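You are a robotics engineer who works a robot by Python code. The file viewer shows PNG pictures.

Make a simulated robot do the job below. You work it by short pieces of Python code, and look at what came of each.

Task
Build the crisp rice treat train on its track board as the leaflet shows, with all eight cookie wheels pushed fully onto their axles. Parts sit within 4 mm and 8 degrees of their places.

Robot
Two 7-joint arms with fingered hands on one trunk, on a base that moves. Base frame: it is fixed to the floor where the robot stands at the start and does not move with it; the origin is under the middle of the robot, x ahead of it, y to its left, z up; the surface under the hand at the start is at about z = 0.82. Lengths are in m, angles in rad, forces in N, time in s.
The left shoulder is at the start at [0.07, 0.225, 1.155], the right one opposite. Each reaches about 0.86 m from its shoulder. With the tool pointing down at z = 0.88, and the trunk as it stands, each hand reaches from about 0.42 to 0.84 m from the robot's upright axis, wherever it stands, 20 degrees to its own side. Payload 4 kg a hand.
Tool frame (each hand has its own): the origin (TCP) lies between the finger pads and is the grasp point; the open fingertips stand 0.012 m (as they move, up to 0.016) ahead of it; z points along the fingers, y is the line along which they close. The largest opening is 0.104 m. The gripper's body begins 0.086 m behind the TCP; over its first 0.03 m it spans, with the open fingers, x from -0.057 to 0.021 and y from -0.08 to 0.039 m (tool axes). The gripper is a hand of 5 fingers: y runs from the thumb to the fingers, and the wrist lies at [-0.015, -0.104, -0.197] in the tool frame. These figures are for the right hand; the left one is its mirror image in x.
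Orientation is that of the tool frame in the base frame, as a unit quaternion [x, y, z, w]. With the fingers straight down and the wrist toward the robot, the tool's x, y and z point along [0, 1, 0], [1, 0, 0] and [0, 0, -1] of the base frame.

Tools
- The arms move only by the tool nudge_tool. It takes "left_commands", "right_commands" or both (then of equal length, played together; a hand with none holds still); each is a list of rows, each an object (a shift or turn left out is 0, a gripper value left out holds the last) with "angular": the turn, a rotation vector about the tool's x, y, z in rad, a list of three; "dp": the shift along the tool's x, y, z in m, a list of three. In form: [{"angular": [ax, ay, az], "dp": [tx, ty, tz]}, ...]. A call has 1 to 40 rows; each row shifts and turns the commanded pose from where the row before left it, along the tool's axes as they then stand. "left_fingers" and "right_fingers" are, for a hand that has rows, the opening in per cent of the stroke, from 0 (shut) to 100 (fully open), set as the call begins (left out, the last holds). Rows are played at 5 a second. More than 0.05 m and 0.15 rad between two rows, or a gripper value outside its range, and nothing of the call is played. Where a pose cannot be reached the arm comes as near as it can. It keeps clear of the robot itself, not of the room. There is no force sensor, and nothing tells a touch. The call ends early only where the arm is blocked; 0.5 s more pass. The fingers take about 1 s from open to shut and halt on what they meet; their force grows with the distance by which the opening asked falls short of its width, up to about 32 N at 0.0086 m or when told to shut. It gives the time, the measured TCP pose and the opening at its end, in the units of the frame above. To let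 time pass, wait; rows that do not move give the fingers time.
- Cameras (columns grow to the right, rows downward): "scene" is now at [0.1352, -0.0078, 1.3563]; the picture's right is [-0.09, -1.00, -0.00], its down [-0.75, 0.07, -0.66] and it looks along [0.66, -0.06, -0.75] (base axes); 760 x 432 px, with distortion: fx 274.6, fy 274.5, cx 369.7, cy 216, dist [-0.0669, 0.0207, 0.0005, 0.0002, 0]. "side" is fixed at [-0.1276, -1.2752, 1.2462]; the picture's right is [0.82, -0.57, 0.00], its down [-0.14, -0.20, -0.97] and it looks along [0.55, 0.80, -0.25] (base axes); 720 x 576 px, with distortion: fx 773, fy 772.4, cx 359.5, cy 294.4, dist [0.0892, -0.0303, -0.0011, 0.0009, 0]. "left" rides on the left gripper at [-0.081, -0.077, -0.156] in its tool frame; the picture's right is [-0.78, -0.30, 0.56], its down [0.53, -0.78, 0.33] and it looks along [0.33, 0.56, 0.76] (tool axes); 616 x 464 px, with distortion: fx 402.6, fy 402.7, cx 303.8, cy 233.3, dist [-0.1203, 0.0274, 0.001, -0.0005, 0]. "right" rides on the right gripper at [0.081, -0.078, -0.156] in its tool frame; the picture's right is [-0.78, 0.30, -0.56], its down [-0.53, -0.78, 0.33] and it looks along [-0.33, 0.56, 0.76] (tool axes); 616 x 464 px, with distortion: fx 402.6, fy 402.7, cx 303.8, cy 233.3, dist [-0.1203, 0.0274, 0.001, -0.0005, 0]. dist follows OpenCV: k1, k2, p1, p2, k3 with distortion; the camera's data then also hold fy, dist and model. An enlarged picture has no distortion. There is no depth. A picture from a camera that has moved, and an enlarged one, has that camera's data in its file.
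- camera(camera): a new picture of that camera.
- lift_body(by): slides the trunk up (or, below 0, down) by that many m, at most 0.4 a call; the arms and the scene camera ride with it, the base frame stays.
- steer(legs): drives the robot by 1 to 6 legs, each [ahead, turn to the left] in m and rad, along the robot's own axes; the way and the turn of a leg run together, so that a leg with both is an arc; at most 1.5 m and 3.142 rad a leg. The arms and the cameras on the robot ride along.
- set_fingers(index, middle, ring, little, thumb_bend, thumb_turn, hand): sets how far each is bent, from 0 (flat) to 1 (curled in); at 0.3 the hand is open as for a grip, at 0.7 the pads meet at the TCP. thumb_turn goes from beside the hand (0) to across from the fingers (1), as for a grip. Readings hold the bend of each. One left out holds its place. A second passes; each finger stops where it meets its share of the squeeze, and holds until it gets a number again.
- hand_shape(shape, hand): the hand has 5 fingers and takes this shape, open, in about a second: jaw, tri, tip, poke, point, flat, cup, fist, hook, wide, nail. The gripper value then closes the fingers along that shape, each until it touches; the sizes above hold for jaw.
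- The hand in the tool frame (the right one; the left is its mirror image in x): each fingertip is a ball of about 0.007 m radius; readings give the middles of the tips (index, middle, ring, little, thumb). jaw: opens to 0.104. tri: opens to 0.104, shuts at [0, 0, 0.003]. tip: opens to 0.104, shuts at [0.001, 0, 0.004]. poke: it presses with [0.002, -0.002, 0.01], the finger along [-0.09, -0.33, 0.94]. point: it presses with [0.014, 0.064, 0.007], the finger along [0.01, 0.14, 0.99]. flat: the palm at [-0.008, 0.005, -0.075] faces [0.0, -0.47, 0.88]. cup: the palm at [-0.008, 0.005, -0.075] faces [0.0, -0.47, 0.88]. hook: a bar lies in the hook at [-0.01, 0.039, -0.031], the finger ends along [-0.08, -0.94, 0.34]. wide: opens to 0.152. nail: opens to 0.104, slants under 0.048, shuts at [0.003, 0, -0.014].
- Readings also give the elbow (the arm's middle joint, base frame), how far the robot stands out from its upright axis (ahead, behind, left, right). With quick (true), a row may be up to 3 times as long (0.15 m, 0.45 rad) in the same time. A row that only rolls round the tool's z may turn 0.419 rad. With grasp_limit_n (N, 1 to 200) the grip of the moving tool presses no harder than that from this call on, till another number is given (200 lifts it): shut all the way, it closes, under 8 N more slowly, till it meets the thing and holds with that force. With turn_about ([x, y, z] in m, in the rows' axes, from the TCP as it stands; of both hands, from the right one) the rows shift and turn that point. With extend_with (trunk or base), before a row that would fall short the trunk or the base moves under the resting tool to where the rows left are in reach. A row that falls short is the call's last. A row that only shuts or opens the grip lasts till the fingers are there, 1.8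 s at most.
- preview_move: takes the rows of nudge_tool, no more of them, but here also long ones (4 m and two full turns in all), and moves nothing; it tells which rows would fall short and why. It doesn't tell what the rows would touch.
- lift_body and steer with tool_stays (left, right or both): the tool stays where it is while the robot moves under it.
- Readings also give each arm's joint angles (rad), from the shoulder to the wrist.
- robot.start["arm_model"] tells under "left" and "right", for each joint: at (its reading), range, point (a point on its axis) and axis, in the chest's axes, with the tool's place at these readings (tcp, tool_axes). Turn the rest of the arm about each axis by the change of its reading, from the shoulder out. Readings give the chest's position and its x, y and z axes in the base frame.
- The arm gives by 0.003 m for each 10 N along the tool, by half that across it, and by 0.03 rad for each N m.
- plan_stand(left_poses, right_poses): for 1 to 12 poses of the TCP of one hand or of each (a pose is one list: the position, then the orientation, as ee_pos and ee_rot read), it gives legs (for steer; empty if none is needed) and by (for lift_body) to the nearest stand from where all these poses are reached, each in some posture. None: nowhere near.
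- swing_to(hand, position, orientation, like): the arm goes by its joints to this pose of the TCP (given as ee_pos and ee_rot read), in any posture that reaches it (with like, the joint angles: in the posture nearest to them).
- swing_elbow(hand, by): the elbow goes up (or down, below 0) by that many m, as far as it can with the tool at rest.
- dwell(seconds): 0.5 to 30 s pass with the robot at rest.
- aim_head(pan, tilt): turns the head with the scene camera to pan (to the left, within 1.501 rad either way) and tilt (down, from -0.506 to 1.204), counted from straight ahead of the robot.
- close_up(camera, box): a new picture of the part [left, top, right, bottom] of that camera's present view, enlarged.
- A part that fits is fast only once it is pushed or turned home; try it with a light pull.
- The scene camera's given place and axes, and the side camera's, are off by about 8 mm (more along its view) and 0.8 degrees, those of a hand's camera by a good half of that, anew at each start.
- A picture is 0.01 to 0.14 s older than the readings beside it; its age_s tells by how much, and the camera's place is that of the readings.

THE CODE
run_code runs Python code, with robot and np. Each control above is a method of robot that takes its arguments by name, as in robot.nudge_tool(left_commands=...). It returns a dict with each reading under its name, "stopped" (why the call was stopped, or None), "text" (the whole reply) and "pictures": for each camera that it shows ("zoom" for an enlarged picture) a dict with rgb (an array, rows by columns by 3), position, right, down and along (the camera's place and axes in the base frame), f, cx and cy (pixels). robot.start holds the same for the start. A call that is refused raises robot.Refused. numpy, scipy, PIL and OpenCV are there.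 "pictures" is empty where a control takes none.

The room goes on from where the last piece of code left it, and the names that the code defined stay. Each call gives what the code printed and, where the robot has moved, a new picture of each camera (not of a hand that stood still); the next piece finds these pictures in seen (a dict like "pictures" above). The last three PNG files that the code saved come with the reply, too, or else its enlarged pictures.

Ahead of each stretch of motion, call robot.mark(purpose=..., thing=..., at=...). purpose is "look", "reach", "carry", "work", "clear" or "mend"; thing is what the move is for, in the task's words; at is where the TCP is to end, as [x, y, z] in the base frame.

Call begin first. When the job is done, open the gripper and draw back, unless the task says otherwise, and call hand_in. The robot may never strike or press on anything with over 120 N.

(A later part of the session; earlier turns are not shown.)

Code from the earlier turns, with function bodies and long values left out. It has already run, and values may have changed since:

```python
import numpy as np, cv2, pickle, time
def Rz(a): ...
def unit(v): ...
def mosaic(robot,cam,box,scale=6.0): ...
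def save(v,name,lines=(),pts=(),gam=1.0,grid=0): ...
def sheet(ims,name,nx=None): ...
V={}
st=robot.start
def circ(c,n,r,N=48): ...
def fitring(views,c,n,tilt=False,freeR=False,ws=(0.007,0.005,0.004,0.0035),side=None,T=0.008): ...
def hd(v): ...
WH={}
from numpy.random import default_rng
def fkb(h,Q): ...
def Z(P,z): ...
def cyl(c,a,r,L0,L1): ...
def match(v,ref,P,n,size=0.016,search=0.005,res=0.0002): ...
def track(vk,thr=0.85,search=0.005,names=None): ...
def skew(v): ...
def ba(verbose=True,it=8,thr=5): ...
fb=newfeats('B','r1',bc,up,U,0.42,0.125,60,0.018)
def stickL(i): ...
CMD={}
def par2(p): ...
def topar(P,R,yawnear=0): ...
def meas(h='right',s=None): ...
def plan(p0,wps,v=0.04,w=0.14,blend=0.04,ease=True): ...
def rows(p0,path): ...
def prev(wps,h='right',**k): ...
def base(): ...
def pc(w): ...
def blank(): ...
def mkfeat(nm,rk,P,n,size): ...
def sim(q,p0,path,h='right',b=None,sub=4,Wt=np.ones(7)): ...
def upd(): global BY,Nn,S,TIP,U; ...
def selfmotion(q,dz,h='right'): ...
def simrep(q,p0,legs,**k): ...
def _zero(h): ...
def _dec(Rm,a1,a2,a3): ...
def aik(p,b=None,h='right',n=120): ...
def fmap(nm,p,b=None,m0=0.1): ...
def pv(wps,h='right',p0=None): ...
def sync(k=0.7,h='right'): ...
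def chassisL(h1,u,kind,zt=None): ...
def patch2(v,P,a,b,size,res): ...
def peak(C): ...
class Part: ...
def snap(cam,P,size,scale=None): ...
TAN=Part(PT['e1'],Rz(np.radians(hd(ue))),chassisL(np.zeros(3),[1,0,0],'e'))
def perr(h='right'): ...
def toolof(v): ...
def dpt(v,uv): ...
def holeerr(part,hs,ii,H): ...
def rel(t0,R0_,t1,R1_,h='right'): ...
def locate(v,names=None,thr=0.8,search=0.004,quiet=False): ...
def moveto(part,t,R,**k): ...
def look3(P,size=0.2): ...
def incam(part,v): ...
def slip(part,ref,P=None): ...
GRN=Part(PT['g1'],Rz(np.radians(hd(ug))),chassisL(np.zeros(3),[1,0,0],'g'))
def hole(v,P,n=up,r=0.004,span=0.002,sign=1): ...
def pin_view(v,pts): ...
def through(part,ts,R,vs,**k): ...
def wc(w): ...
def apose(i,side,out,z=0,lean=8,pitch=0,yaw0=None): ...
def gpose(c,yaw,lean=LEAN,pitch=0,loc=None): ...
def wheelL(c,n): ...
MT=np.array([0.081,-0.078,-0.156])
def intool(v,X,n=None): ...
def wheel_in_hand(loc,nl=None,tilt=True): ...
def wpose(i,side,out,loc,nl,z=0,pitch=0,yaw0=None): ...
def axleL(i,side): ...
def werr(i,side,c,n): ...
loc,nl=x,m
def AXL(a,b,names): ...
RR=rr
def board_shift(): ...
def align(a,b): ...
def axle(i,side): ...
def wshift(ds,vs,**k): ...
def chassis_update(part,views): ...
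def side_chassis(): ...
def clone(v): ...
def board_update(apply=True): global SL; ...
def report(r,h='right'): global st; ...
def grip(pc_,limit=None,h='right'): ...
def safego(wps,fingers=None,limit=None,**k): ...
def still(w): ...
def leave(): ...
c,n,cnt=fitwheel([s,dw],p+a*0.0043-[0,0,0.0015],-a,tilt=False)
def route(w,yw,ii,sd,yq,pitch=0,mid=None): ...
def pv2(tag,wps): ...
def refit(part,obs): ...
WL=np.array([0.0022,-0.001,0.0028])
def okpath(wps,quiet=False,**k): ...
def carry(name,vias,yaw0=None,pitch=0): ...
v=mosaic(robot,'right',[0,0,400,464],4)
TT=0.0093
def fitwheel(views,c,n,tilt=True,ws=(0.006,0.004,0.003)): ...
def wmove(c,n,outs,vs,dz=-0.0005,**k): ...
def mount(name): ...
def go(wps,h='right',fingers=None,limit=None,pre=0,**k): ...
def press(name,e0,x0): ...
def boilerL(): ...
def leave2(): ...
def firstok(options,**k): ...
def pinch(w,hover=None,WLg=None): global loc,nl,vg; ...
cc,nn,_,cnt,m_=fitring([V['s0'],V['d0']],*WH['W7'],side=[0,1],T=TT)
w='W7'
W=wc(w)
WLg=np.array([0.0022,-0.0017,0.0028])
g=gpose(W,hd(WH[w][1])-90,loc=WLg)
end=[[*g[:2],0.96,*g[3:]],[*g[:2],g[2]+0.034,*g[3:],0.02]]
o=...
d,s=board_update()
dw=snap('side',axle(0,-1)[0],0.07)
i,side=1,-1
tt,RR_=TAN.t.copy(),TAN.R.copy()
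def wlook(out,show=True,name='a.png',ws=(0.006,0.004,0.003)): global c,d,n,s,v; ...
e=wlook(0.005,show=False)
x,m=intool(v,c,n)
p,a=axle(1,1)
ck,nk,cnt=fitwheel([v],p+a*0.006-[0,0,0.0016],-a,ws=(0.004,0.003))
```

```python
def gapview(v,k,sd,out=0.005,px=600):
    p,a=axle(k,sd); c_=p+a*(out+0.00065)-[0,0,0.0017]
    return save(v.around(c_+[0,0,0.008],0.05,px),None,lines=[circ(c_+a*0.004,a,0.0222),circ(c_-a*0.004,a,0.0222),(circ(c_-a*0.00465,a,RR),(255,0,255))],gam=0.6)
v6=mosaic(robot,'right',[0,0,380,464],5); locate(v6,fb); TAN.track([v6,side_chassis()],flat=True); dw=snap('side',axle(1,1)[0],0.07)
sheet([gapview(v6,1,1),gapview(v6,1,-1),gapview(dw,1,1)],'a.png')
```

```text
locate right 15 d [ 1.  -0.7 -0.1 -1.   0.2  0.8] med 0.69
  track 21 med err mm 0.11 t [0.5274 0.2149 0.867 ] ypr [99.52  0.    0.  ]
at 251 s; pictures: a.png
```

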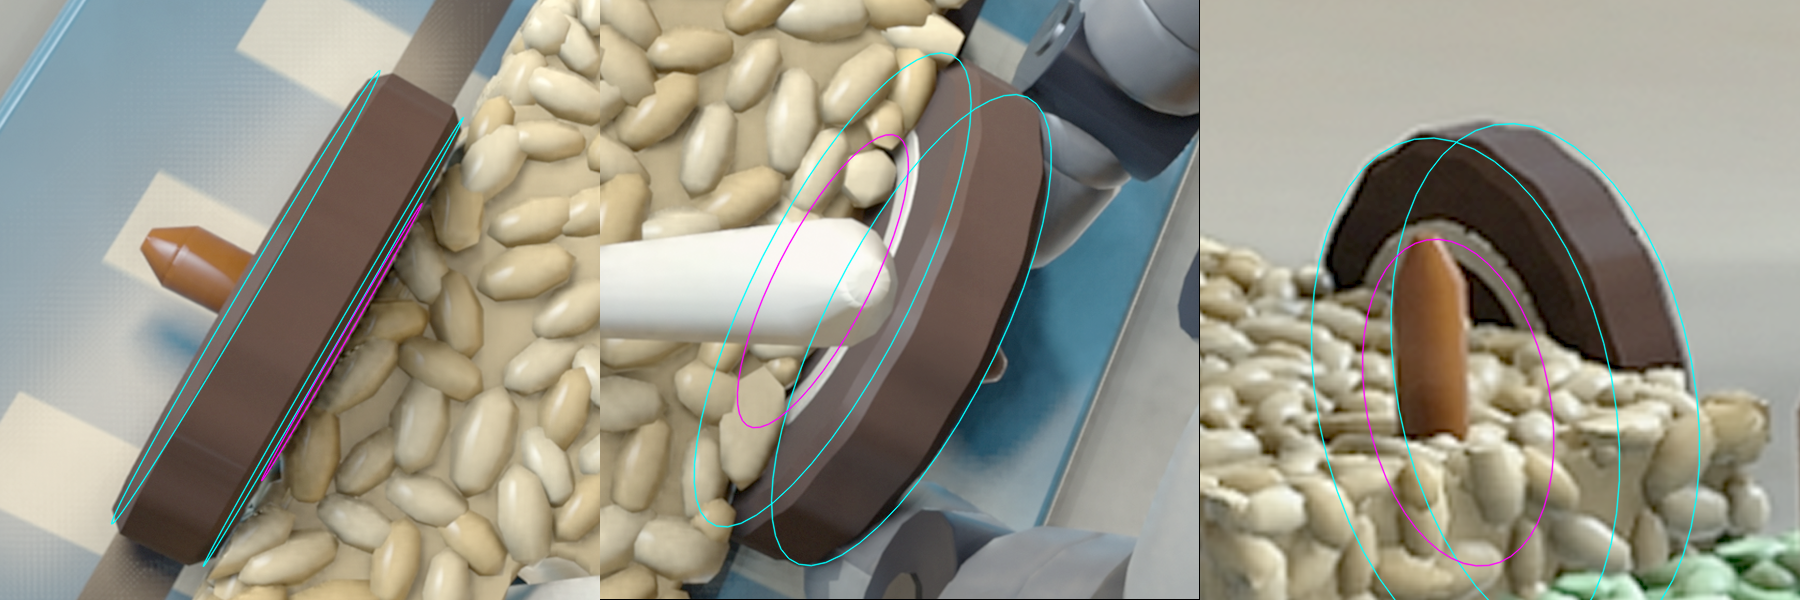

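```python
def postures(p,sgn=None,m0=0.12,zmin=0.93):
    o=aik(p); out=[]
    if o is None: return out
    Q,M,E,psi=o
    for k in range(4):
        idx=np.where((M[k]>m0)&(E[:,2]>zmin))[0]
        if len(idx)==0: continue
        for seg in np.split(idx,np.where(np.diff(idx)>1)[0]+1):
            j=seg[M[k,seg].argmax()]
            if sgn is None or np.sign(Q[k,j,5])==sgn: out.append((Q[k,j],M[k,j],psi[seg[0]],psi[seg[-1]]))
    return out
def swingsim(q0,q1):
    b=base(); Q=q0+np.linspace(0,1,25)[:,None]*(q1-q0); P,R,A,O=fkb('right',Q); B=Rz(b[2]); o=np.array([b[0],b[1],b[3]]); P=P@B.T+o; C=P+np.einsum('ij,njk,k->ni',B,R,MT)
    X=np.r_[P,C,O[:,5]@B.T+o]; lf=np.where((X[:,1]>-0.13)&(X[:,1]<0.42)&(X[:,2]<1.14),0.69+0.65*(np.minimum(X[:,2],1.08)-0.825)-X[:,0],1).min()
    return 'zmin %.2f leaflet gap %.2f xmax %.2f zmax %.2f len %.2f dq %.1f'%(X[:,2].min(),lf,X[:,0].max(),P[:,2].max(),np.linalg.norm(np.diff(P,axis=0),axis=1).sum(),np.abs(q1-q0).max())
L0=leave2(); L0[-1][2]=1.0; q0=sim(st['right_joint angles'],CMD['right'],plan(CMD['right'],L0))[-1][0]; print(np.round(q0,1))
g=gpose(wc('W6'),-85.5); gh=[*g[:2],0.97,*g[3:]]
for q,m_,a_,b_ in postures(gh): print('W6',np.round(q,1),round(m_,2),int(a_),int(b_),swingsim(q0,q))
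for nm,p in dict(n2=wpose(2,-1,0.005,loc,nl,0,15,-81),n2h=wpose(2,-1,0.04,loc,nl,0.1,15,-81),n3=wpose(3,-1,0.005,loc,nl,0,15,-81),n3h=wpose(3,-1,0.04,loc,nl,0.1,15,-81),mid=[0.6,-0.2,0.96,-83,4,8]).items():
    for q,m_,a_,b_ in postures(p): print(nm,np.round(q,1),round(m_,2),int(a_),int(b_))
blank()
```

```text
[ 1.5  0.9 -1.5  1.8  1.6 -1.9 -2.6]
W6 [-0.3  2.2 -1.6  1.7 -1.   0.3 -1. ] 0.38 -51 86 zmin 0.80 leaflet gap -0.10 xmax 0.81 zmax 1.00 len 0.92 dq 2.6
W6 [-0.9  2.2 -1.4  1.7 -2.5 -0.3  0.8] 0.26 -51 -42 zmin 0.85 leaflet gap -0.08 xmax 0.81 zmax 1.00 len 0.93 dq 4.1
W6 [-0.3  2.2 -1.6  1.7  2.2 -0.3  2.1] 0.38 -27 86 zmin 0.82 leaflet gap 0.15 xmax 0.81 zmax 1.00 len 0.86 dq 4.7
W6 [ 2.3  0.9  1.7  1.7  0.5  0.2 -2.3] 0.65 -180 -18 zmin 0.97 leaflet gap 0.34 xmax 0.81 zmax 1.82 len 2.38 dq 3.2
W6 [-1.   0.6  1.4  1.7 -2.7  1.9 -1.4] 0.14 117 117 zmin 0.89 leaflet gap -0.00 xmax 0.81 zmax 1.21 len 1.43 dq 4.3
W6 [-0.1  0.6  1.6  1.7  2.6  1.8 -2.3] 0.16 171 176 zmin 0.97 leaflet gap 0.34 xmax 0.95 zmax 1.44 len 1.86 dq 3.8
W6 [ 2.   0.9  1.8  1.7 -2.  -0.4  0.4] 0.8 -180 -42 zmin 0.97 leaflet gap 0.34 xmax 0.81 zmax 1.71 len 2.07 dq 3.7
W6 [ 2.7  1.   1.6  1.7  2.4 -0.3  1.9] 0.27 -27 -18 zmin 0.97 leaflet gap 0.34 xmax 0.81 zmax 1.70 len 2.19 dq 4.5
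W6 [-1.   0.6  1.4  1.7  0.5 -1.9  1.7] 0.14 117 117 zmin 0.84 leaflet gap 0.06 xmax 0.81 zmax 1.00 len 0.81 dq 4.3
W6 [-0.1  0.6  1.6  1.7 -0.5 -1.8  0.9] 0.16 171 176 zmin 0.97 leaflet gap -0.02 xmax 0.83 zmax 1.11 len 1.04 dq 3.5
n2 [ 1.5  1.1 -2.1  2.  -1.8  1.5  0.5] 0.49 59 99
n2 [ 1.6  1.1 -2.2  2.   1.4 -1.4 -2.6] 0.35 59 99
n2h [-0.9  2.3  0.4  2.2 -1.4  1.2  0.5] 0.27 41 63
n2h [-0.9  2.3  0.4  2.2  1.8 -1.2 -2.6] 0.27 41 63
n2h [ 1.9  1.1 -2.2  2.2 -1.5  1.6  0.6] 0.28 65 90
n2h [ 1.9  1.1 -2.2  2.2  1.6 -1.6 -2.6] 0.28 65 90
n3 [-1.   2.4  0.   2.2 -1.7  0.8  0.6] 0.16 23 41
n3 [-1.   2.4  0.   2.2  1.5 -0.8 -2.5] 0.16 23 41
n3 [ 1.6  1.4 -2.2  2.2 -1.9  1.4  0.5] 0.31 65 99
n3 [ 1.6  1.4 -2.2  2.2  1.2 -1.4 -2.7] 0.31 65 95
mid [-0.2  2.4 -1.   2.4 -1.7  0.7  0.1] 0.14 5 83
mid [ 1.6  2.2 -1.9  2.4  1.1 -1.9  2.9] 0.14 81 83
mid [ 0.6 -0.   1.4  2.4  2.   1.8 -2.5] 0.14 -147 -63
mid [ 2.3  0.4  2.2  2.4 -1.5  0.   0.1] 0.14 -30 2
mid [ 0.6 -0.   1.4  2.4 -1.1 -1.8  0.6] 0.14 -147 -33
at 251 s; pictures: z.png
```

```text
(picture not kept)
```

```python
def pvok(wps):
    p=np.array(CMD['right']); path=[]; idx=[]
    for k,w in enumerate(wps):
        w=np.array(w[:6],float); n=int(np.abs(w[3:]-p[3:]).max()//100)+1
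        for t in np.arange(1,n+1)/n: path.append(p+(w-p)*t); idx.append(k)
        p=w
    t=robot.preview_move(right_commands=rows(CMD['right'],path))['text']
    if 'every row' in t: return 99,''
    return idx[int(t.split('row ')[1].split(',')[0].split(' ')[0])-1],t.split('(row')[1][:40]
g=gpose(wc('W6'),274.5); gh=[*g[:2],0.96,*g[3:]]; rng=default_rng(1); res_=[]
tail=[gh,g,gh,[0.62,-0.15,0.97,277,4,10],wpose(2,-1,0.042,loc,nl,0.105,15,279),wpose(2,-1,0.03,loc,nl,0,15,279),wpose(2,-1,0.003,loc,nl,0,15,279)]
t0=time.time()
for k in range(60):
    v1=[rng.uniform(0.55,0.68),rng.uniform(-0.15,0.05),rng.uniform(0.97,1.05),rng.uniform(200,280),rng.uniform(-25,15),rng.uniform(0,35)]
    v2=[rng.uniform(0.62,0.75),rng.uniform(-0.42,-0.25),rng.uniform(0.95,1.05),rng.uniform(200,290),rng.uniform(-25,25),rng.uniform(0,35)]
    o=pvok([L0[-1],v1,v2]+tail); res_.append((o[0],o[1],np.round(v1,2).tolist(),np.round(v2,2).tolist()))
from collections import Counter
print(time.time()-t0,Counter((a,b[3:22]) for a,b,_,_ in res_))
for r_ in sorted(res_,reverse=True)[:6]: print(r_)
blank()
```

```text
33.68396306037903 Counter({(2, ' joint 7 at its end'): 22, (2, ' joint 6, 7 at its '): 16, (1, ' joint 7 at its end'): 11, (3, ' joint 7 at its end'): 5, (2, ' joint 3, 6 at its '): 2, (99, ''): 1, (3, ' joint 6, 7 at its '): 1, (1, ' joint 3, 6 at its '): 1, (1, ' joint 6, 7 at its '): 1})
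(99, '', [0.62, 0.04, 0.97, 212.98, 3.81, 13.81], [0.66, -0.26, 0.98, 264.28, 23.21, 26.7])
(3, ' 4: joint 7 at its end (1 is at the shou', [0.67, 0.03, 1.03, 254.05, 3.78, 20.12], [0.72, -0.33, 0.97, 208.49, 20.41, 26.42])
(3, ' 4: joint 7 at its end (1 is at the shou', [0.67, -0.07, 1.02, 201.96, 1.94, 32.17], [0.73, -0.27, 1.02, 222.1, 13.43, 7.41])
(3, ' 4: joint 7 at its end (1 is at the shou', [0.62, -0.12, 1.01, 243.41, -5.14, 7.23], [0.68, -0.27, 0.99, 245.36, 21.51, 8.15])
(3, ' 4: joint 7 at its end (1 is at the shou', [0.59, -0.09, 1.03, 225.49, 4.54, 12.93], [0.66, -0.35, 0.97, 206.75, 18.56, 30.39])
(3, ' 4: joint 7 at its end (1 is at the shou', [0.58, 0.05, 1.03, 228.78, 0.66, 13.33], [0.67, -0.33, 0.95, 244.42, 23.58, 9.99])
at 251 s; pictures: scene, side, z.png
```

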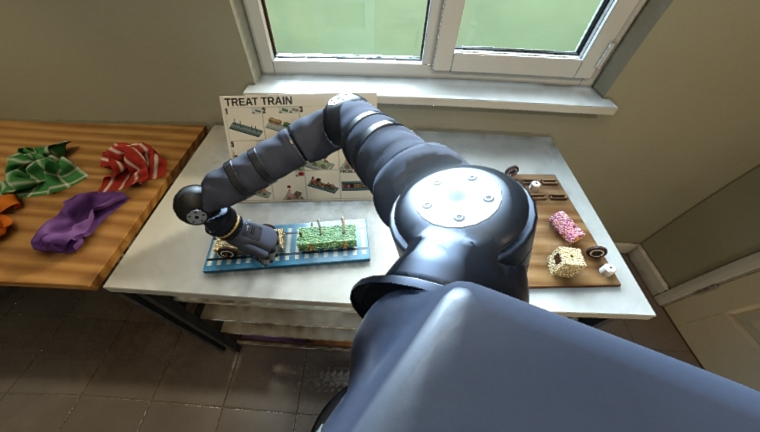

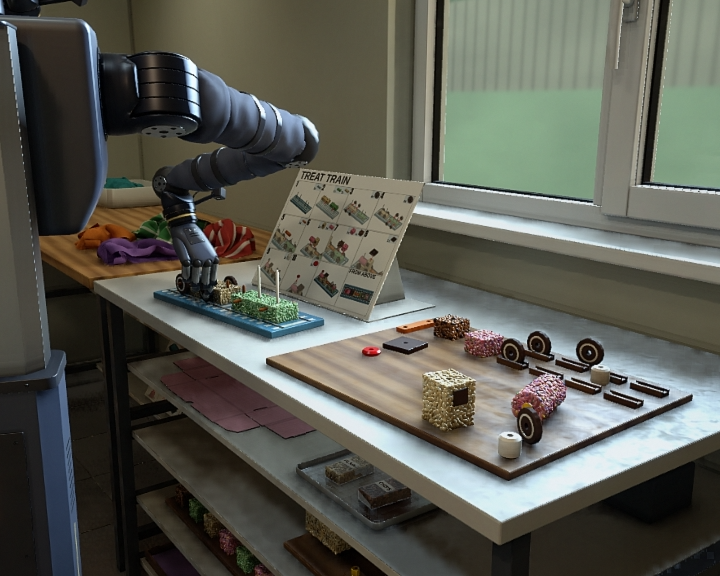

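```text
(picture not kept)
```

```python
def mk(x): return L0+[[0.62,x[0],1.0,x[1],4,15],[0.67,x[2],1.0,x[3],x[4],x[5]],gh,[*g[:2],0.892,*g[3:],0.025]]
res_=[]
for k in range(50):
    x=[rng.uniform(-0.08,0.05),rng.uniform(205,255),rng.uniform(-0.3,-0.2),rng.uniform(245,280),rng.uniform(18,40),rng.uniform(15,35)]
    res_.append((okpath(mk(x)+[g],quiet=True,v=0.045,blend=0.04),np.round(x,2)))
good=np.array([x for o,x in res_ if o]); print(len(good)); print(good); blank()
```

```text
48
[[ -0.02 239.42  -0.21 258.68  33.66  30.1 ]
 [ -0.07 211.91  -0.22 269.7   22.08  31.53]
 [  0.02 221.64  -0.27 248.87  27.8   17.2 ]
 [ -0.01 236.23  -0.24 247.51  31.68  30.04]
 [ -0.06 234.75  -0.22 251.78  38.1   34.44]
 [  0.01 248.6   -0.27 268.27  38.38  15.89]
 [  0.03 216.85  -0.22 267.48  35.63  23.02]
 [ -0.02 251.21  -0.29 250.47  39.4   33.27]
 [ -0.06 253.67  -0.27 276.22  37.91  15.47]
 [ -0.08 221.35  -0.21 272.7   26.51  32.16]
 [ -0.04 222.37  -0.28 278.58  35.68  24.25]
 [ -0.05 253.3   -0.26 252.37  27.34  29.38]
 [  0.02 210.45  -0.21 268.61  19.37  31.75]
 [  0.05 246.89  -0.3  261.56  30.96  32.76]
 [ -0.01 208.87  -0.21 278.31  28.7   16.07]
 [ -0.07 241.76  -0.27 246.36  20.94  31.12]
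 [ -0.   215.75  -0.23 249.56  32.81  28.1 ]
 [ -0.08 230.58  -0.23 271.55  33.53  32.7 ]
 [  0.02 251.1   -0.26 246.2   21.98  20.76]
 [ -0.07 210.41  -0.25 253.84  24.28  29.83]
 [  0.03 248.1   -0.26 269.84  36.75  18.02]
 [ -0.05 237.4   -0.27 251.74  26.09  15.32]
 [ -0.02 207.36  -0.28 252.61  25.25  17.51]
 [ -0.02 239.39  -0.27 277.45  36.91  21.12]
 [ -0.07 243.41  -0.28 256.63  30.75  34.98]
 [ -0.04 228.43  -0.24 268.92  22.67  26.91]
 [ -0.01 237.93  -0.29 249.42  39.46  31.43]
 [  0.03 251.71  -0.2  258.77  34.59  27.83]
 [ -0.01 238.97  -0.27 275.18  26.95  17.96]
 [  0.05 230.99  -0.21 272.35  20.62  19.32]
 [ -0.03 249.05  -0.27 261.21  28.58  21.5 ]
 [  0.02 207.74  -0.28 273.88  31.56  25.24]
 [ -0.03 211.51  -0.25 279.55  31.09  26.53]
 [  0.05 249.27  -0.2  278.38  32.68  21.11]
 [  0.   222.41  -0.22 249.81  28.18  31.82]
 [ -0.02 235.05  -0.29 254.98  39.    28.14]
 [ -0.03 230.84  -0.22 272.56  36.22  20.79]
 [ -0.05 236.93  -0.25 264.77  22.72  21.37]
 [  0.02 222.92  -0.22 246.63  38.92  19.16]
 [ -0.02 251.04  -0.27 252.96  39.68  33.09]
 [ -0.01 208.05  -0.24 253.81  22.71  33.64]
 [  0.   227.2   -0.29 258.01  37.01  21.05]
 [ -0.04 235.34  -0.27 264.49  34.91  20.73]
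 [ -0.02 233.81  -0.26 252.83  20.52  26.31]
 [  0.04 205.94  -0.21 278.69  29.93  34.36]
 [  0.01 232.26  -0.25 261.32  33.    19.69]
 [  0.01 229.55  -0.23 277.93  23.14  23.06]
 [ -0.04 207.63  -0.24 267.    39.99  27.02]]
at 251 s; pictures: scene, side, z.png
```

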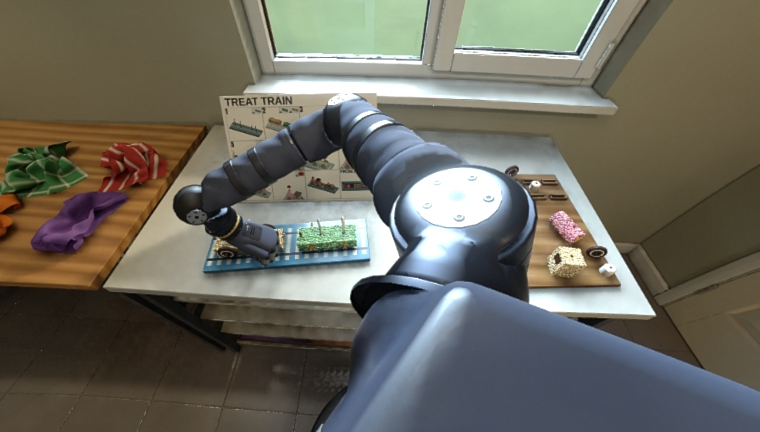

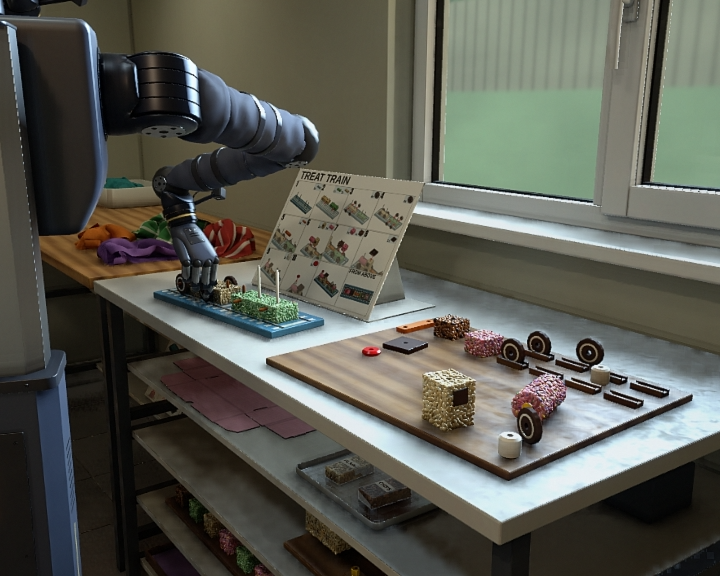

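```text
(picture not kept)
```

```python
w='W6'; assert still(w); WLg=np.array([0.0022,-0.0012,0.0036]); g=gpose(wc(w),hd(WH[w][1])+450,loc=WLg); gh=[*g[:2],0.96,*g[3:]]; print(np.round(g,4)); blank()
robot.mark(purpose='reach',thing='cookie wheel 5',at=g[:3])
o=mk([-0.02,238,-0.25,262,28,22]); o[-1][2]=g[2]+0.034
safego(o,fingers=pc(0.052),v=0.045,blend=0.04)
pinch(w,0.034,WLg)
```

```text
still? W6 (array([-0. , -0.1, -0.2]), 0.59)
Traceback (most recent call last):
  File "code76", line 2, in <module>
    w='W6'; assert still(w); WLg=np.array([0.0022,-0.0012,0.0036]); g=gpose(wc(w),hd(WH[w][1])+450,loc=WLg); gh=[*g[:2],0.96,*g[3:]]; print(np.round(g,4)); blank()
                   ~~~~~^^^
AssertionError
at 251 s; pictures: 1317_zoom.png
```

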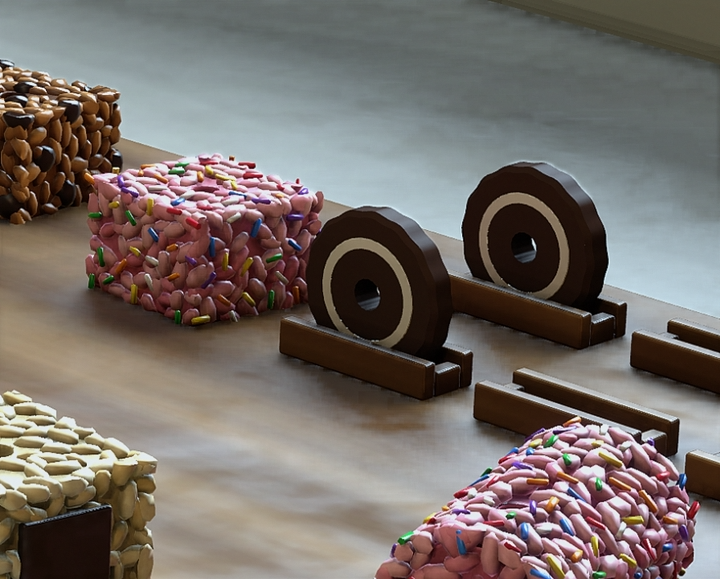

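```python
w='W6'; WLg=np.array([0.0022,-0.0012,0.0036]); g=gpose(wc(w),hd(WH[w][1])+450,loc=WLg); gh=[*g[:2],0.96,*g[3:]]; print(np.round(g,4)); blank()
robot.mark(purpose='reach',thing='cookie wheel 5',at=g[:3])
o=mk([-0.02,238,-0.25,262,28,22]); o[-1][2]=g[2]+0.034
safego(o,fingers=pc(0.052),v=0.045,blend=0.04)
pinch(w,0.034,WLg)
```

```text
[  0.7446  -0.4387   0.8582 274.4732   4.       0.    ]
t257.2  [ 0.7461 -0.4404  0.8902] err [ 1.5 -1.7 -2. ] rot 0.1 w 0.0518 q [-1.1  2.1 -1.1  1.6  0.7  0.2 -2.3] m0.02
  wheel [ 0.7493 -0.4378  0.8564] hd 4.5 tilt 0.0 [58] res 0.23
  in tool mm [-0.9 -2.8 33.8] axis [0.998 0.001 0.07 ]
t258.8  [ 0.7433 -0.438   0.8579] err [-0.2 -0.8 -1.3] rot 0.2 w 0.0518 q [-1.2  2.  -1.   1.5  0.2  0.1 -1.8] m-0.03
  wheel [ 0.7482 -0.4366  0.8559] hd 4.5 tilt -0.0 [63] res 0.19
  in tool mm [ 4.  -0.7  2.1] axis [0.998 0.002 0.07 ]
t259.3  [ 0.7455 -0.4381  0.8609] err [ 0.3 -1.   0.1] rot 0.1 w 0.0518 q [-1.2  2.  -1.   1.5  0.2  0.1 -1.8] m-0.02
t260.6  [ 0.7456 -0.4379  0.861 ] err [ 0.4 -0.8  0.2] rot 0.1 w 0.0385 q [-1.2  2.  -1.   1.5  0.2  0.1 -1.8] m-0.02
  wheel [ 0.7485 -0.435   0.8559] hd 4.8 tilt -0.1 [64] res 0.31
  in tool mm [ 2.5 -2.1  3.7] axis [ 0.997 -0.003  0.073]
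at 261 s; pictures: scene, right, side, z.png, a.png
```

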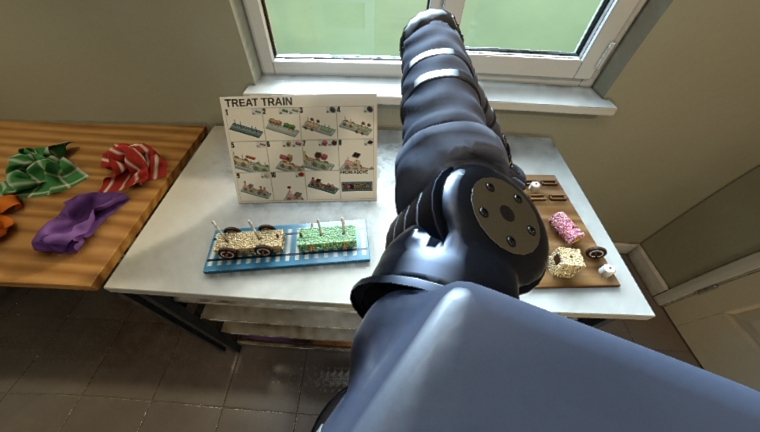

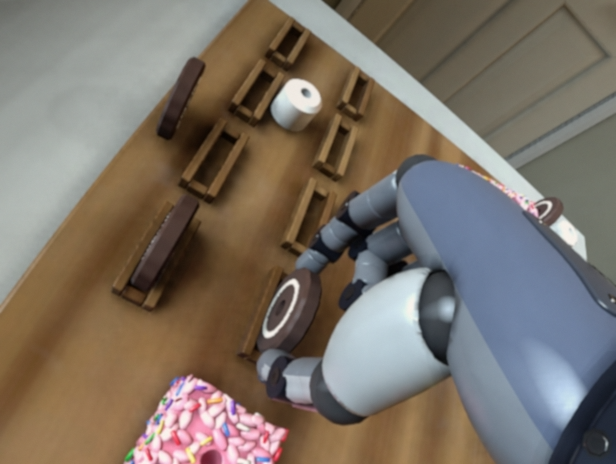

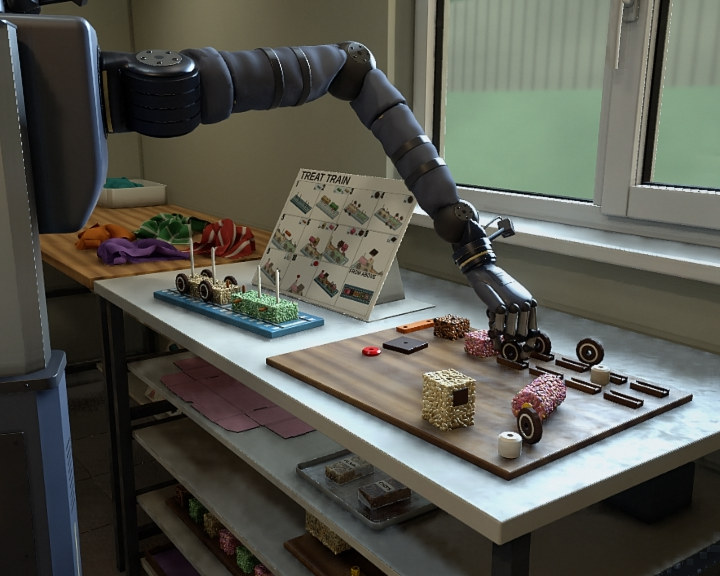

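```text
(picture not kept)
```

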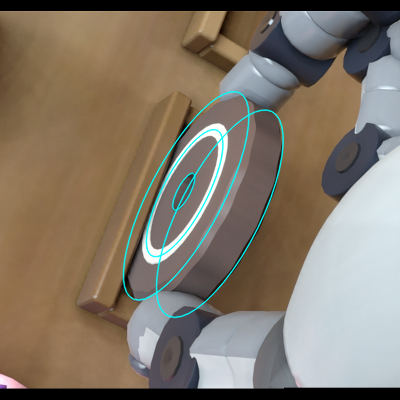

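```python
def survey(ks,name='b.png'):
    d,s=board_update(); dd=mosaic(robot,'side',[165,255,305,328],6); TAN.track([s,dd],flat=True); GRN.track([s,dd],flat=True); ims=[]
    for k,sd in ks:
        p,a=axle(k,sd); ck,nk,cnt=fitwheel([s,dd],p+a*0.0053-[0,0,0.0017],-a,ws=(0.004,0.003,0.0025)); print(k,sd,end=''); werr(k,sd,ck,nk); ims.append(gapview(s,k,sd,px=240))
    sheet(ims,name)
survey([(0,1),(1,1),(0,-1),(1,-1)])
i,side=2,-1
carry('cookie wheel 5',[[[0.62,-0.15,0.97,277,4,10]],[[0.66,-0.2,0.97,270,4,10],[0.55,0.0,0.975,275,4,15]],[[0.66,-0.1,0.98,250,4,15]],[[0.58,-0.2,0.96,279,0,15]]],279,15)
e=wlook(0.026)
```

```text
board moved: stick1 [-0.1  0.1  0. ] stick4 [0.  0.1 0. ] 30
  track 25 med err mm 0.08 t [0.5276 0.215  0.867 ] ypr [99.41  0.    0.  ]
  track 26 med err mm 0.09 t [0.5508 0.0602 0.8672] ypr [-81.03   0.     0.  ]
  wheel [0.5442 0.296  0.8605] hd -170.8 tilt 2.4 [33, 30] res 0.18
0 1  vs axle: out 4.6 along -0.4 up -1.8 mm; yaw -0.2 tilt -2.4
  wheel [0.5594 0.2074 0.8611] hd -170.3 tilt -2.2 [26, 24] res 0.18
1 1  vs axle: out 5.1 along -0.3 up -1.3 mm; yaw 0.3 tilt 2.2
  wheel [0.4849 0.2862 0.8605] hd 9.7 tilt -0.1 [71, 71] res 0.12
0 -1  vs axle: out 5.5 along -0.4 up -1.9 mm; yaw 0.3 tilt 0.1
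  wheel [0.4996 0.1974 0.8605] hd 8.7 tilt -0.2 [72, 72] res 0.14
1 -1  vs axle: out 5.6 along -0.3 up -1.8 mm; yaw -0.7 tilt 0.2
[True, True, True, True]
t266.7  [0.496  0.0741 0.8658] err [2.6 1.  0.5] rot 0.5 w 0.0385 q [-1.1  2.4  0.3  2.1 -1.5  0.9  0.6] m0.02
  track 26 med err mm 0.11 t [0.5507 0.0605 0.8672] ypr [-80.85   0.     0.  ]
  wheel [0.4975 0.0773 0.8602] hd 10.0 tilt 0.3 [55, 72] res 0.18
  vs axle: out 24.9 along -0.5 up -2.3 mm; yaw 0.9 tilt -0.3
  in tool [ 2.  -1.9  5.5] [ 0.997 -0.026  0.07 ]
at 267 s; pictures: scene, right, side, b.png, z.png, a.png
```

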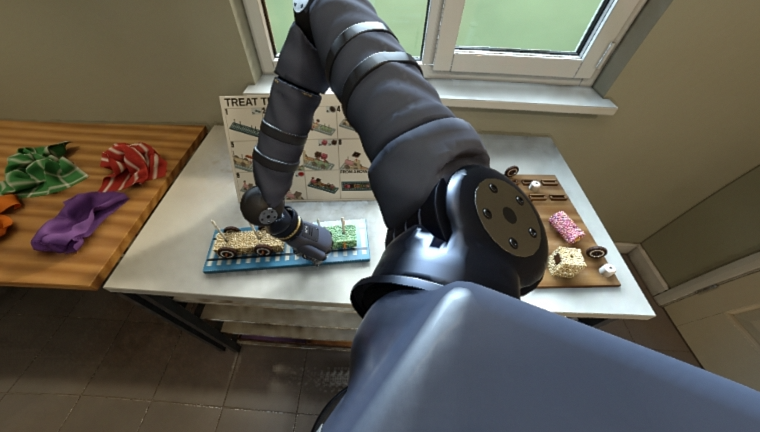

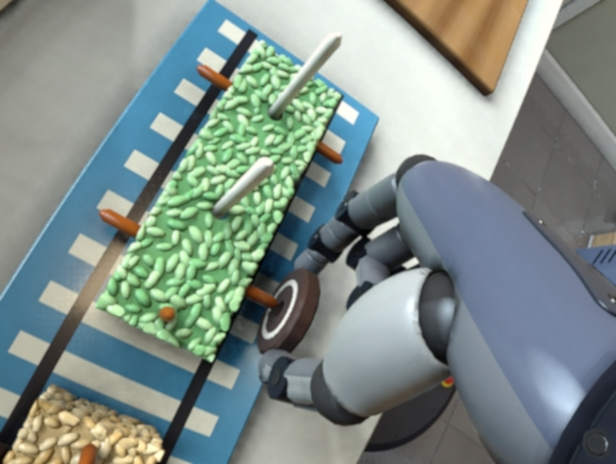

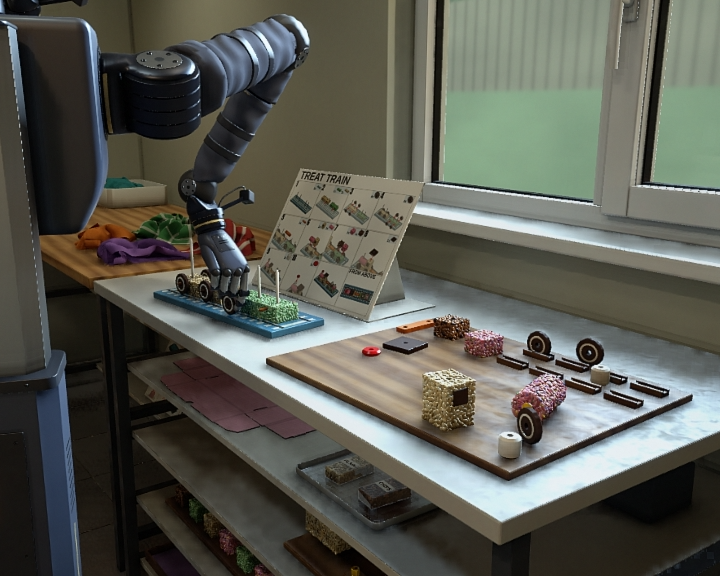

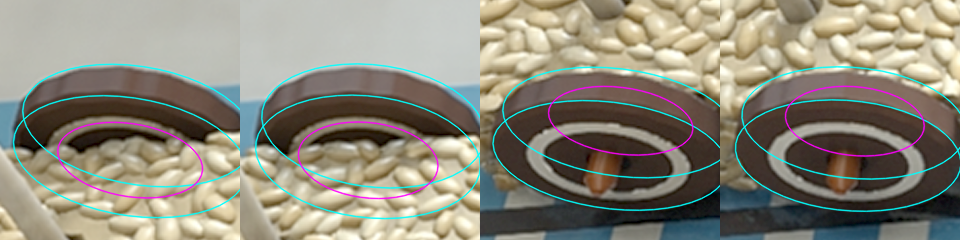

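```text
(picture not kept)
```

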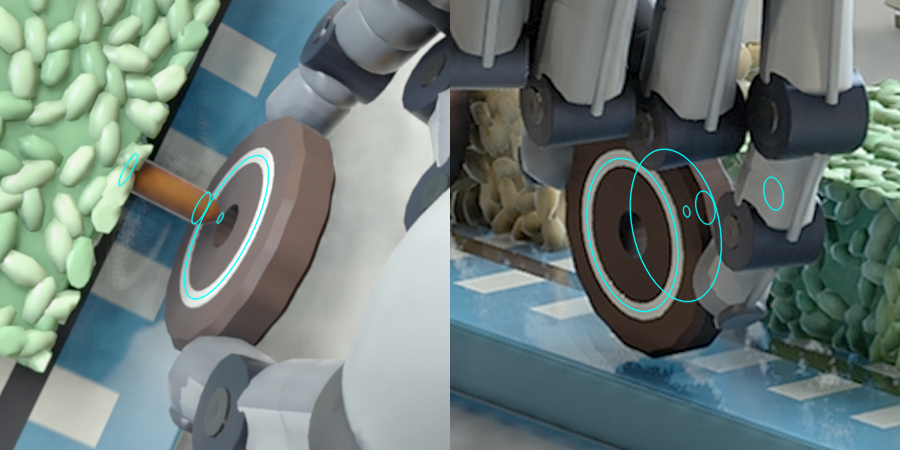

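```python
GRN.learn(v,[(x,y,0.0006) for x in(-0.032,-0.018,0.022,0.038,0.078) for y in(-0.012,0.012)])
def mount(name,e=None):
    if e is None: e=wlook(0.026,show=False)
    assert abs(e[1])<0.004 and abs(e[2])<0.004 and e[0]>0.023
    robot.mark(purpose='work',thing=name,at=(CMD['right'][:3]-axle(i,side)[1]*0.021).tolist())
    wmove(c,n,[min(e[0],0.0238),0.013],[0.002,0.003])
    e=wlook(0.013,show=False); assert abs(e[0]-0.013)<0.002 and abs(e[1])<0.0025 and abs(e[2])<0.003
    wmove(c,n,[0.0055],[0.0025],dz=-0.001)
    e=wlook(0.006,show=False); x,m=intool(v,c,n); assert e[0]<0.008
    press(name,e[0],x[0]); print(st['right_fingertips'][0],st['right_fingertips'][4])
mount('cookie wheel 5',e)
```

```text
t268.2  [0.5053 0.0749 0.8676] err [0.2 0.1 0.5] rot 0.3 w 0.0374 q [-1.1  2.4  0.3  2.  -1.5  1.   0.5] m0.03
  track 34 med err mm 0.09 t [0.5507 0.0605 0.8672] ypr [-80.85   0.     0.  ]
  wheel [0.5084 0.0778 0.8614] hd 8.4 tilt 0.1 [52, 72] res 0.22
  vs axle: out 14.1 along 0.8 up -1.1 mm; yaw -0.8 tilt -0.1
  in tool [ 1.9 -1.5  5.9] [ 0.998 -0.006  0.068]
t269.3  [0.5141 0.0751 0.8665] err [ 0.6 -1.8 -0.7] rot 0.3 w 0.0374 q [-1.1  2.4  0.3  2.  -1.4  1.   0.5] m0.04
  track 34 med err mm 0.09 t [0.5507 0.0604 0.8672] ypr [-80.85   0.     0.  ]
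  wheel [0.5166 0.0797 0.8614] hd 8.9 tilt -0.2 [17, 72] res 0.14
  vs axle: out 5.6 along 0.2 up -1.1 mm; yaw -0.3 tilt 0.2
  in tool [ 1.8 -1.3  5.8] [ 0.997 -0.005  0.071]
t271.5  [0.502  0.0736 0.8663] err [ 0.7 -1.4 -0.9] rot 0.3 w 0.0506 q [-1.1  2.4  0.3  2.1 -1.5  1.   0.5] m0.03
  track 33 med err mm 0.09 t [0.5507 0.0605 0.8672] ypr [-80.86   0.     0.  ]
  wheel [0.5165 0.0797 0.8603] hd 9.0 tilt 0.4 [12, 38] res 0.14
  vs axle: out 5.7 along 0.3 up -2.1 mm; yaw -0.1 tilt -0.4
  in tool [14.2 -0.9  7.1] [ 0.998 -0.009  0.063]
t273.6  [0.506  0.0761 0.8668] err [-0.4  0.3 -0.4] rot 0.3 w 0.0215 q [-1.1  2.4  0.3  2.  -1.5  1.   0.5] m0.03
  track 32 med err mm 0.08 t [0.552  0.0606 0.8672] ypr [-81.95   0.     0.  ]
  wheel [0.5172 0.0773 0.8615] hd 5.6 tilt 1.4 [3, 25] res 0.15
  vs axle: out 7.1 along 3.1 up -0.9 mm; yaw -2.5 tilt -1.4
  in tool [9.6 1.  5.3] [0.999 0.044 0.031]
[0.0002, 0.0177, 0.0039] [-0.0003, -0.0186, 0.0027]
at 274 s; pictures: scene, right, side, a.png
```

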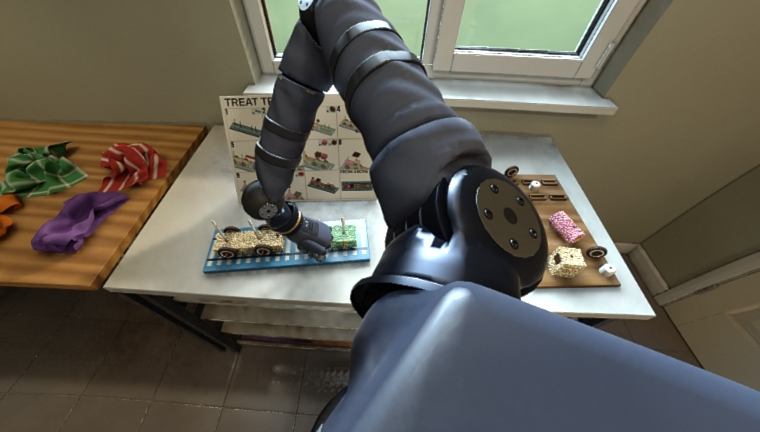

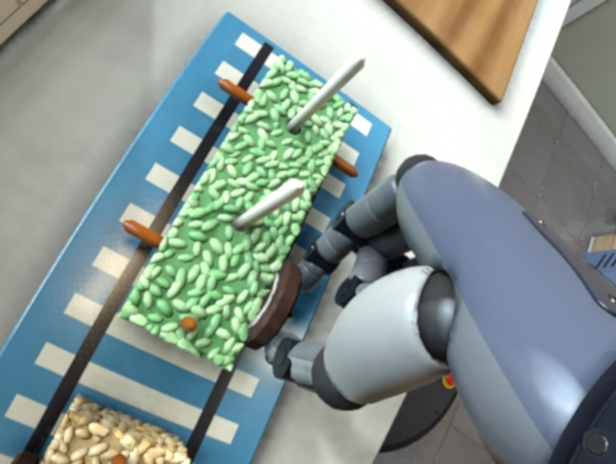

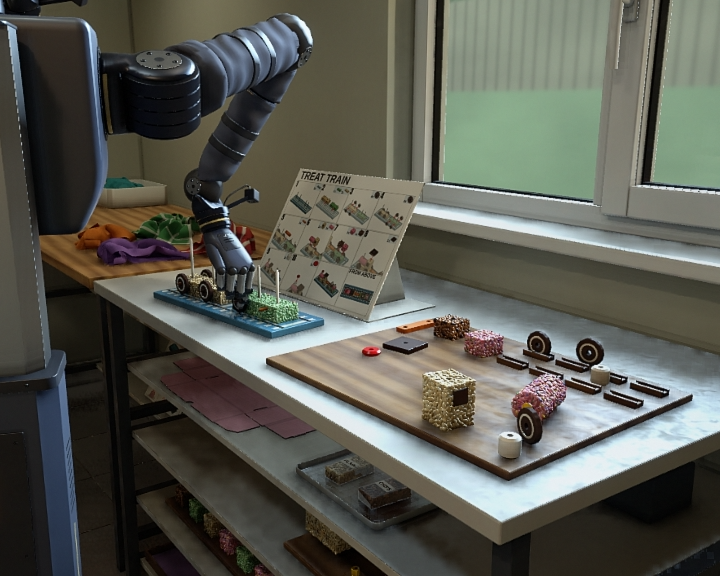

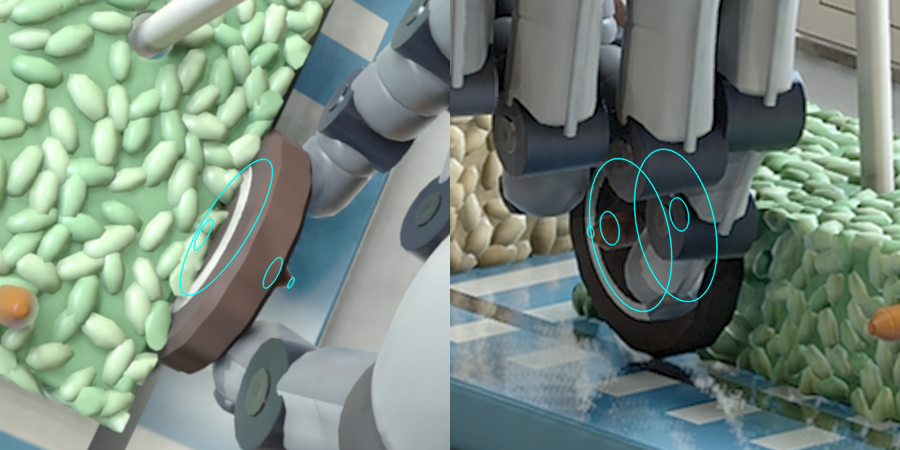

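```python
def still(w):
    d=snap('side',WH[w][0],0.06); n=WH[w][1]; P=WH[w][0]; blank()
    if (d.pose()[0]-P)@n<0: P=P-n*TT; n=-n
    m=match(d,V['d0'],P+[0,0,0.005],unit(d.pose()[0]-P),0.024,0.008,0.0003); e=None if m is None else m[0]-P-[0,0,0.005]; print('  still?',w,None if m is None else (np.round(e*1e3,1),round(float(m[1]),2)))
    return m is not None and m[1]>0.7 and np.linalg.norm(e)<0.0015
def fetch(w,name,yaw,vias,opening=0.056,hover=None,WLg=WL):
    assert still(w); g=gpose(wc(w),yaw,loc=WLg); robot.mark(purpose='reach',thing=name,at=g[:3])
    end=[[*g[:2],0.955,*g[3:]],[*g[:2],g[2]+0.034,*g[3:],0.025]]
    o=firstok([leave2()+via+end+[[*g,0.01]] for via in vias],v=0.045,blend=0.035)
    safego(o[:-1] if hover else o,fingers=pc(opening),v=0.045,blend=0.035); pinch(w,hover,WLg)
fetch('W4','cookie wheel 6',hd(WH['W4'][1])+450,[[[0.64,-0.17,0.975,277,4,8]],[[0.66,-0.2,0.98,265,15,15]]],WLg=np.array([0.0022,-0.0012,0.0032]))
i,side=3,-1
carry('cookie wheel 6',[[[0.63,-0.2,0.965,277,4,10]],[[0.66,-0.2,0.97,270,4,10]]],279,15)
e=wlook(0.026)
```

```text
still? W4 (array([-0.,  0.,  0.]), 0.99)
route 0
t279.1  [ 0.8095 -0.434   0.8562] err [ 0.1 -0.4 -1.7] rot 0.1 w 0.055 q [ 0.2  1.8 -1.7  1.2 -1.3  0.6 -0.9] m0.76
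  wheel [ 0.8137 -0.4316  0.8558] hd 4.6 tilt 0.1 [67] res 0.22
  in tool mm [ 3.  -1.5  0.4] axis [0.998 0.002 0.07 ]
t279.6  [ 0.811  -0.4335  0.8604] err [ 0.9  0.1 -0.4] rot 0.2 w 0.055 q [ 0.2  1.8 -1.7  1.2 -1.3  0.6 -0.9] m0.76
t281.1  [ 0.8108 -0.4333  0.8605] err [ 0.7  0.3 -0.3] rot 0.2 w 0.0382 q [ 0.2  1.8 -1.7  1.2 -1.3  0.6 -0.9] m0.76
  wheel [ 0.8126 -0.4324  0.8564] hd 3.8 tilt -0.0 [66] res 0.22
  in tool mm [ 1.7 -1.2  3.3] axis [0.997 0.013 0.072]
[True, True]
t286.2  [ 0.5087 -0.0068  0.8678] err [1.5 0.7 2.5] rot 0.3 w 0.0378 q [-1.   2.1  0.2  2.3 -1.8  1.1  0.6] m0.10
  track 21 med err mm 0.13 t [0.552  0.0604 0.8672] ypr [-81.94   0.     0.  ]
  wheel [ 0.5102 -0.0053  0.8602] hd 9.2 tilt 0.1 [57, 72] res 0.22
  vs axle: out 25.6 along -0.5 up -2.3 mm; yaw 1.1 tilt -0.1
  in tool [ 1.1 -1.1  5.1] [ 0.997 -0.007  0.076]
at 286 s; pictures: scene, right, side, z.png, a.png
```

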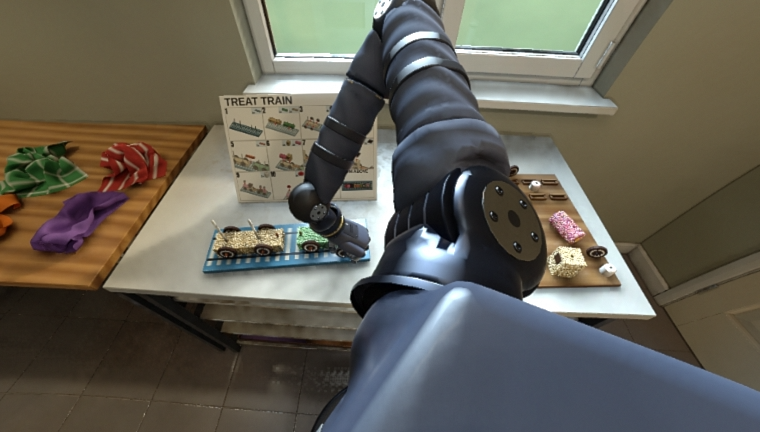

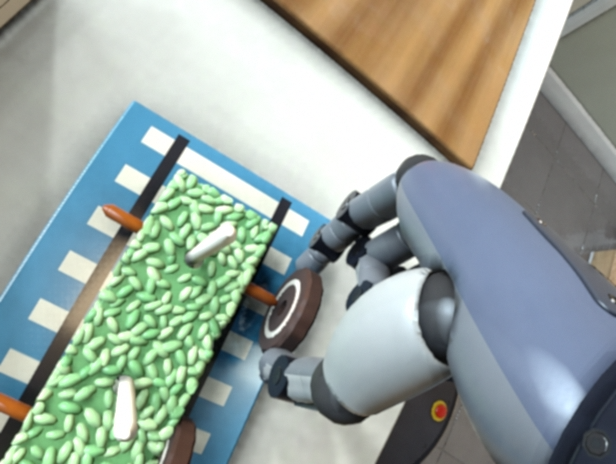

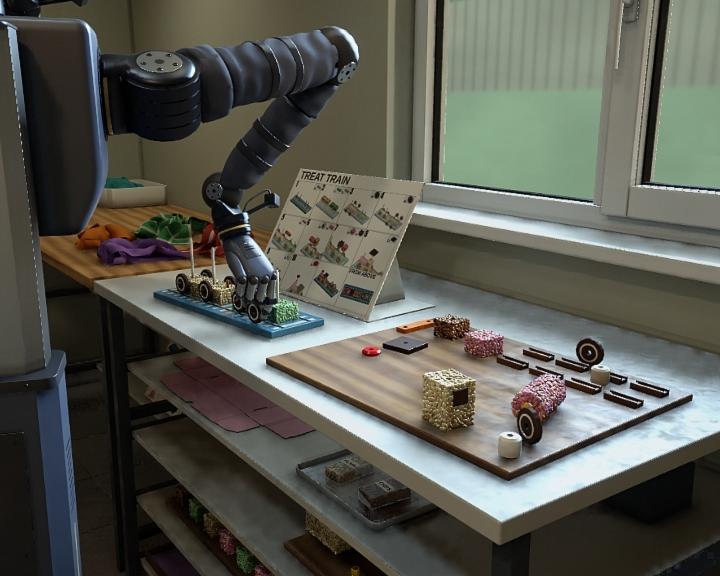

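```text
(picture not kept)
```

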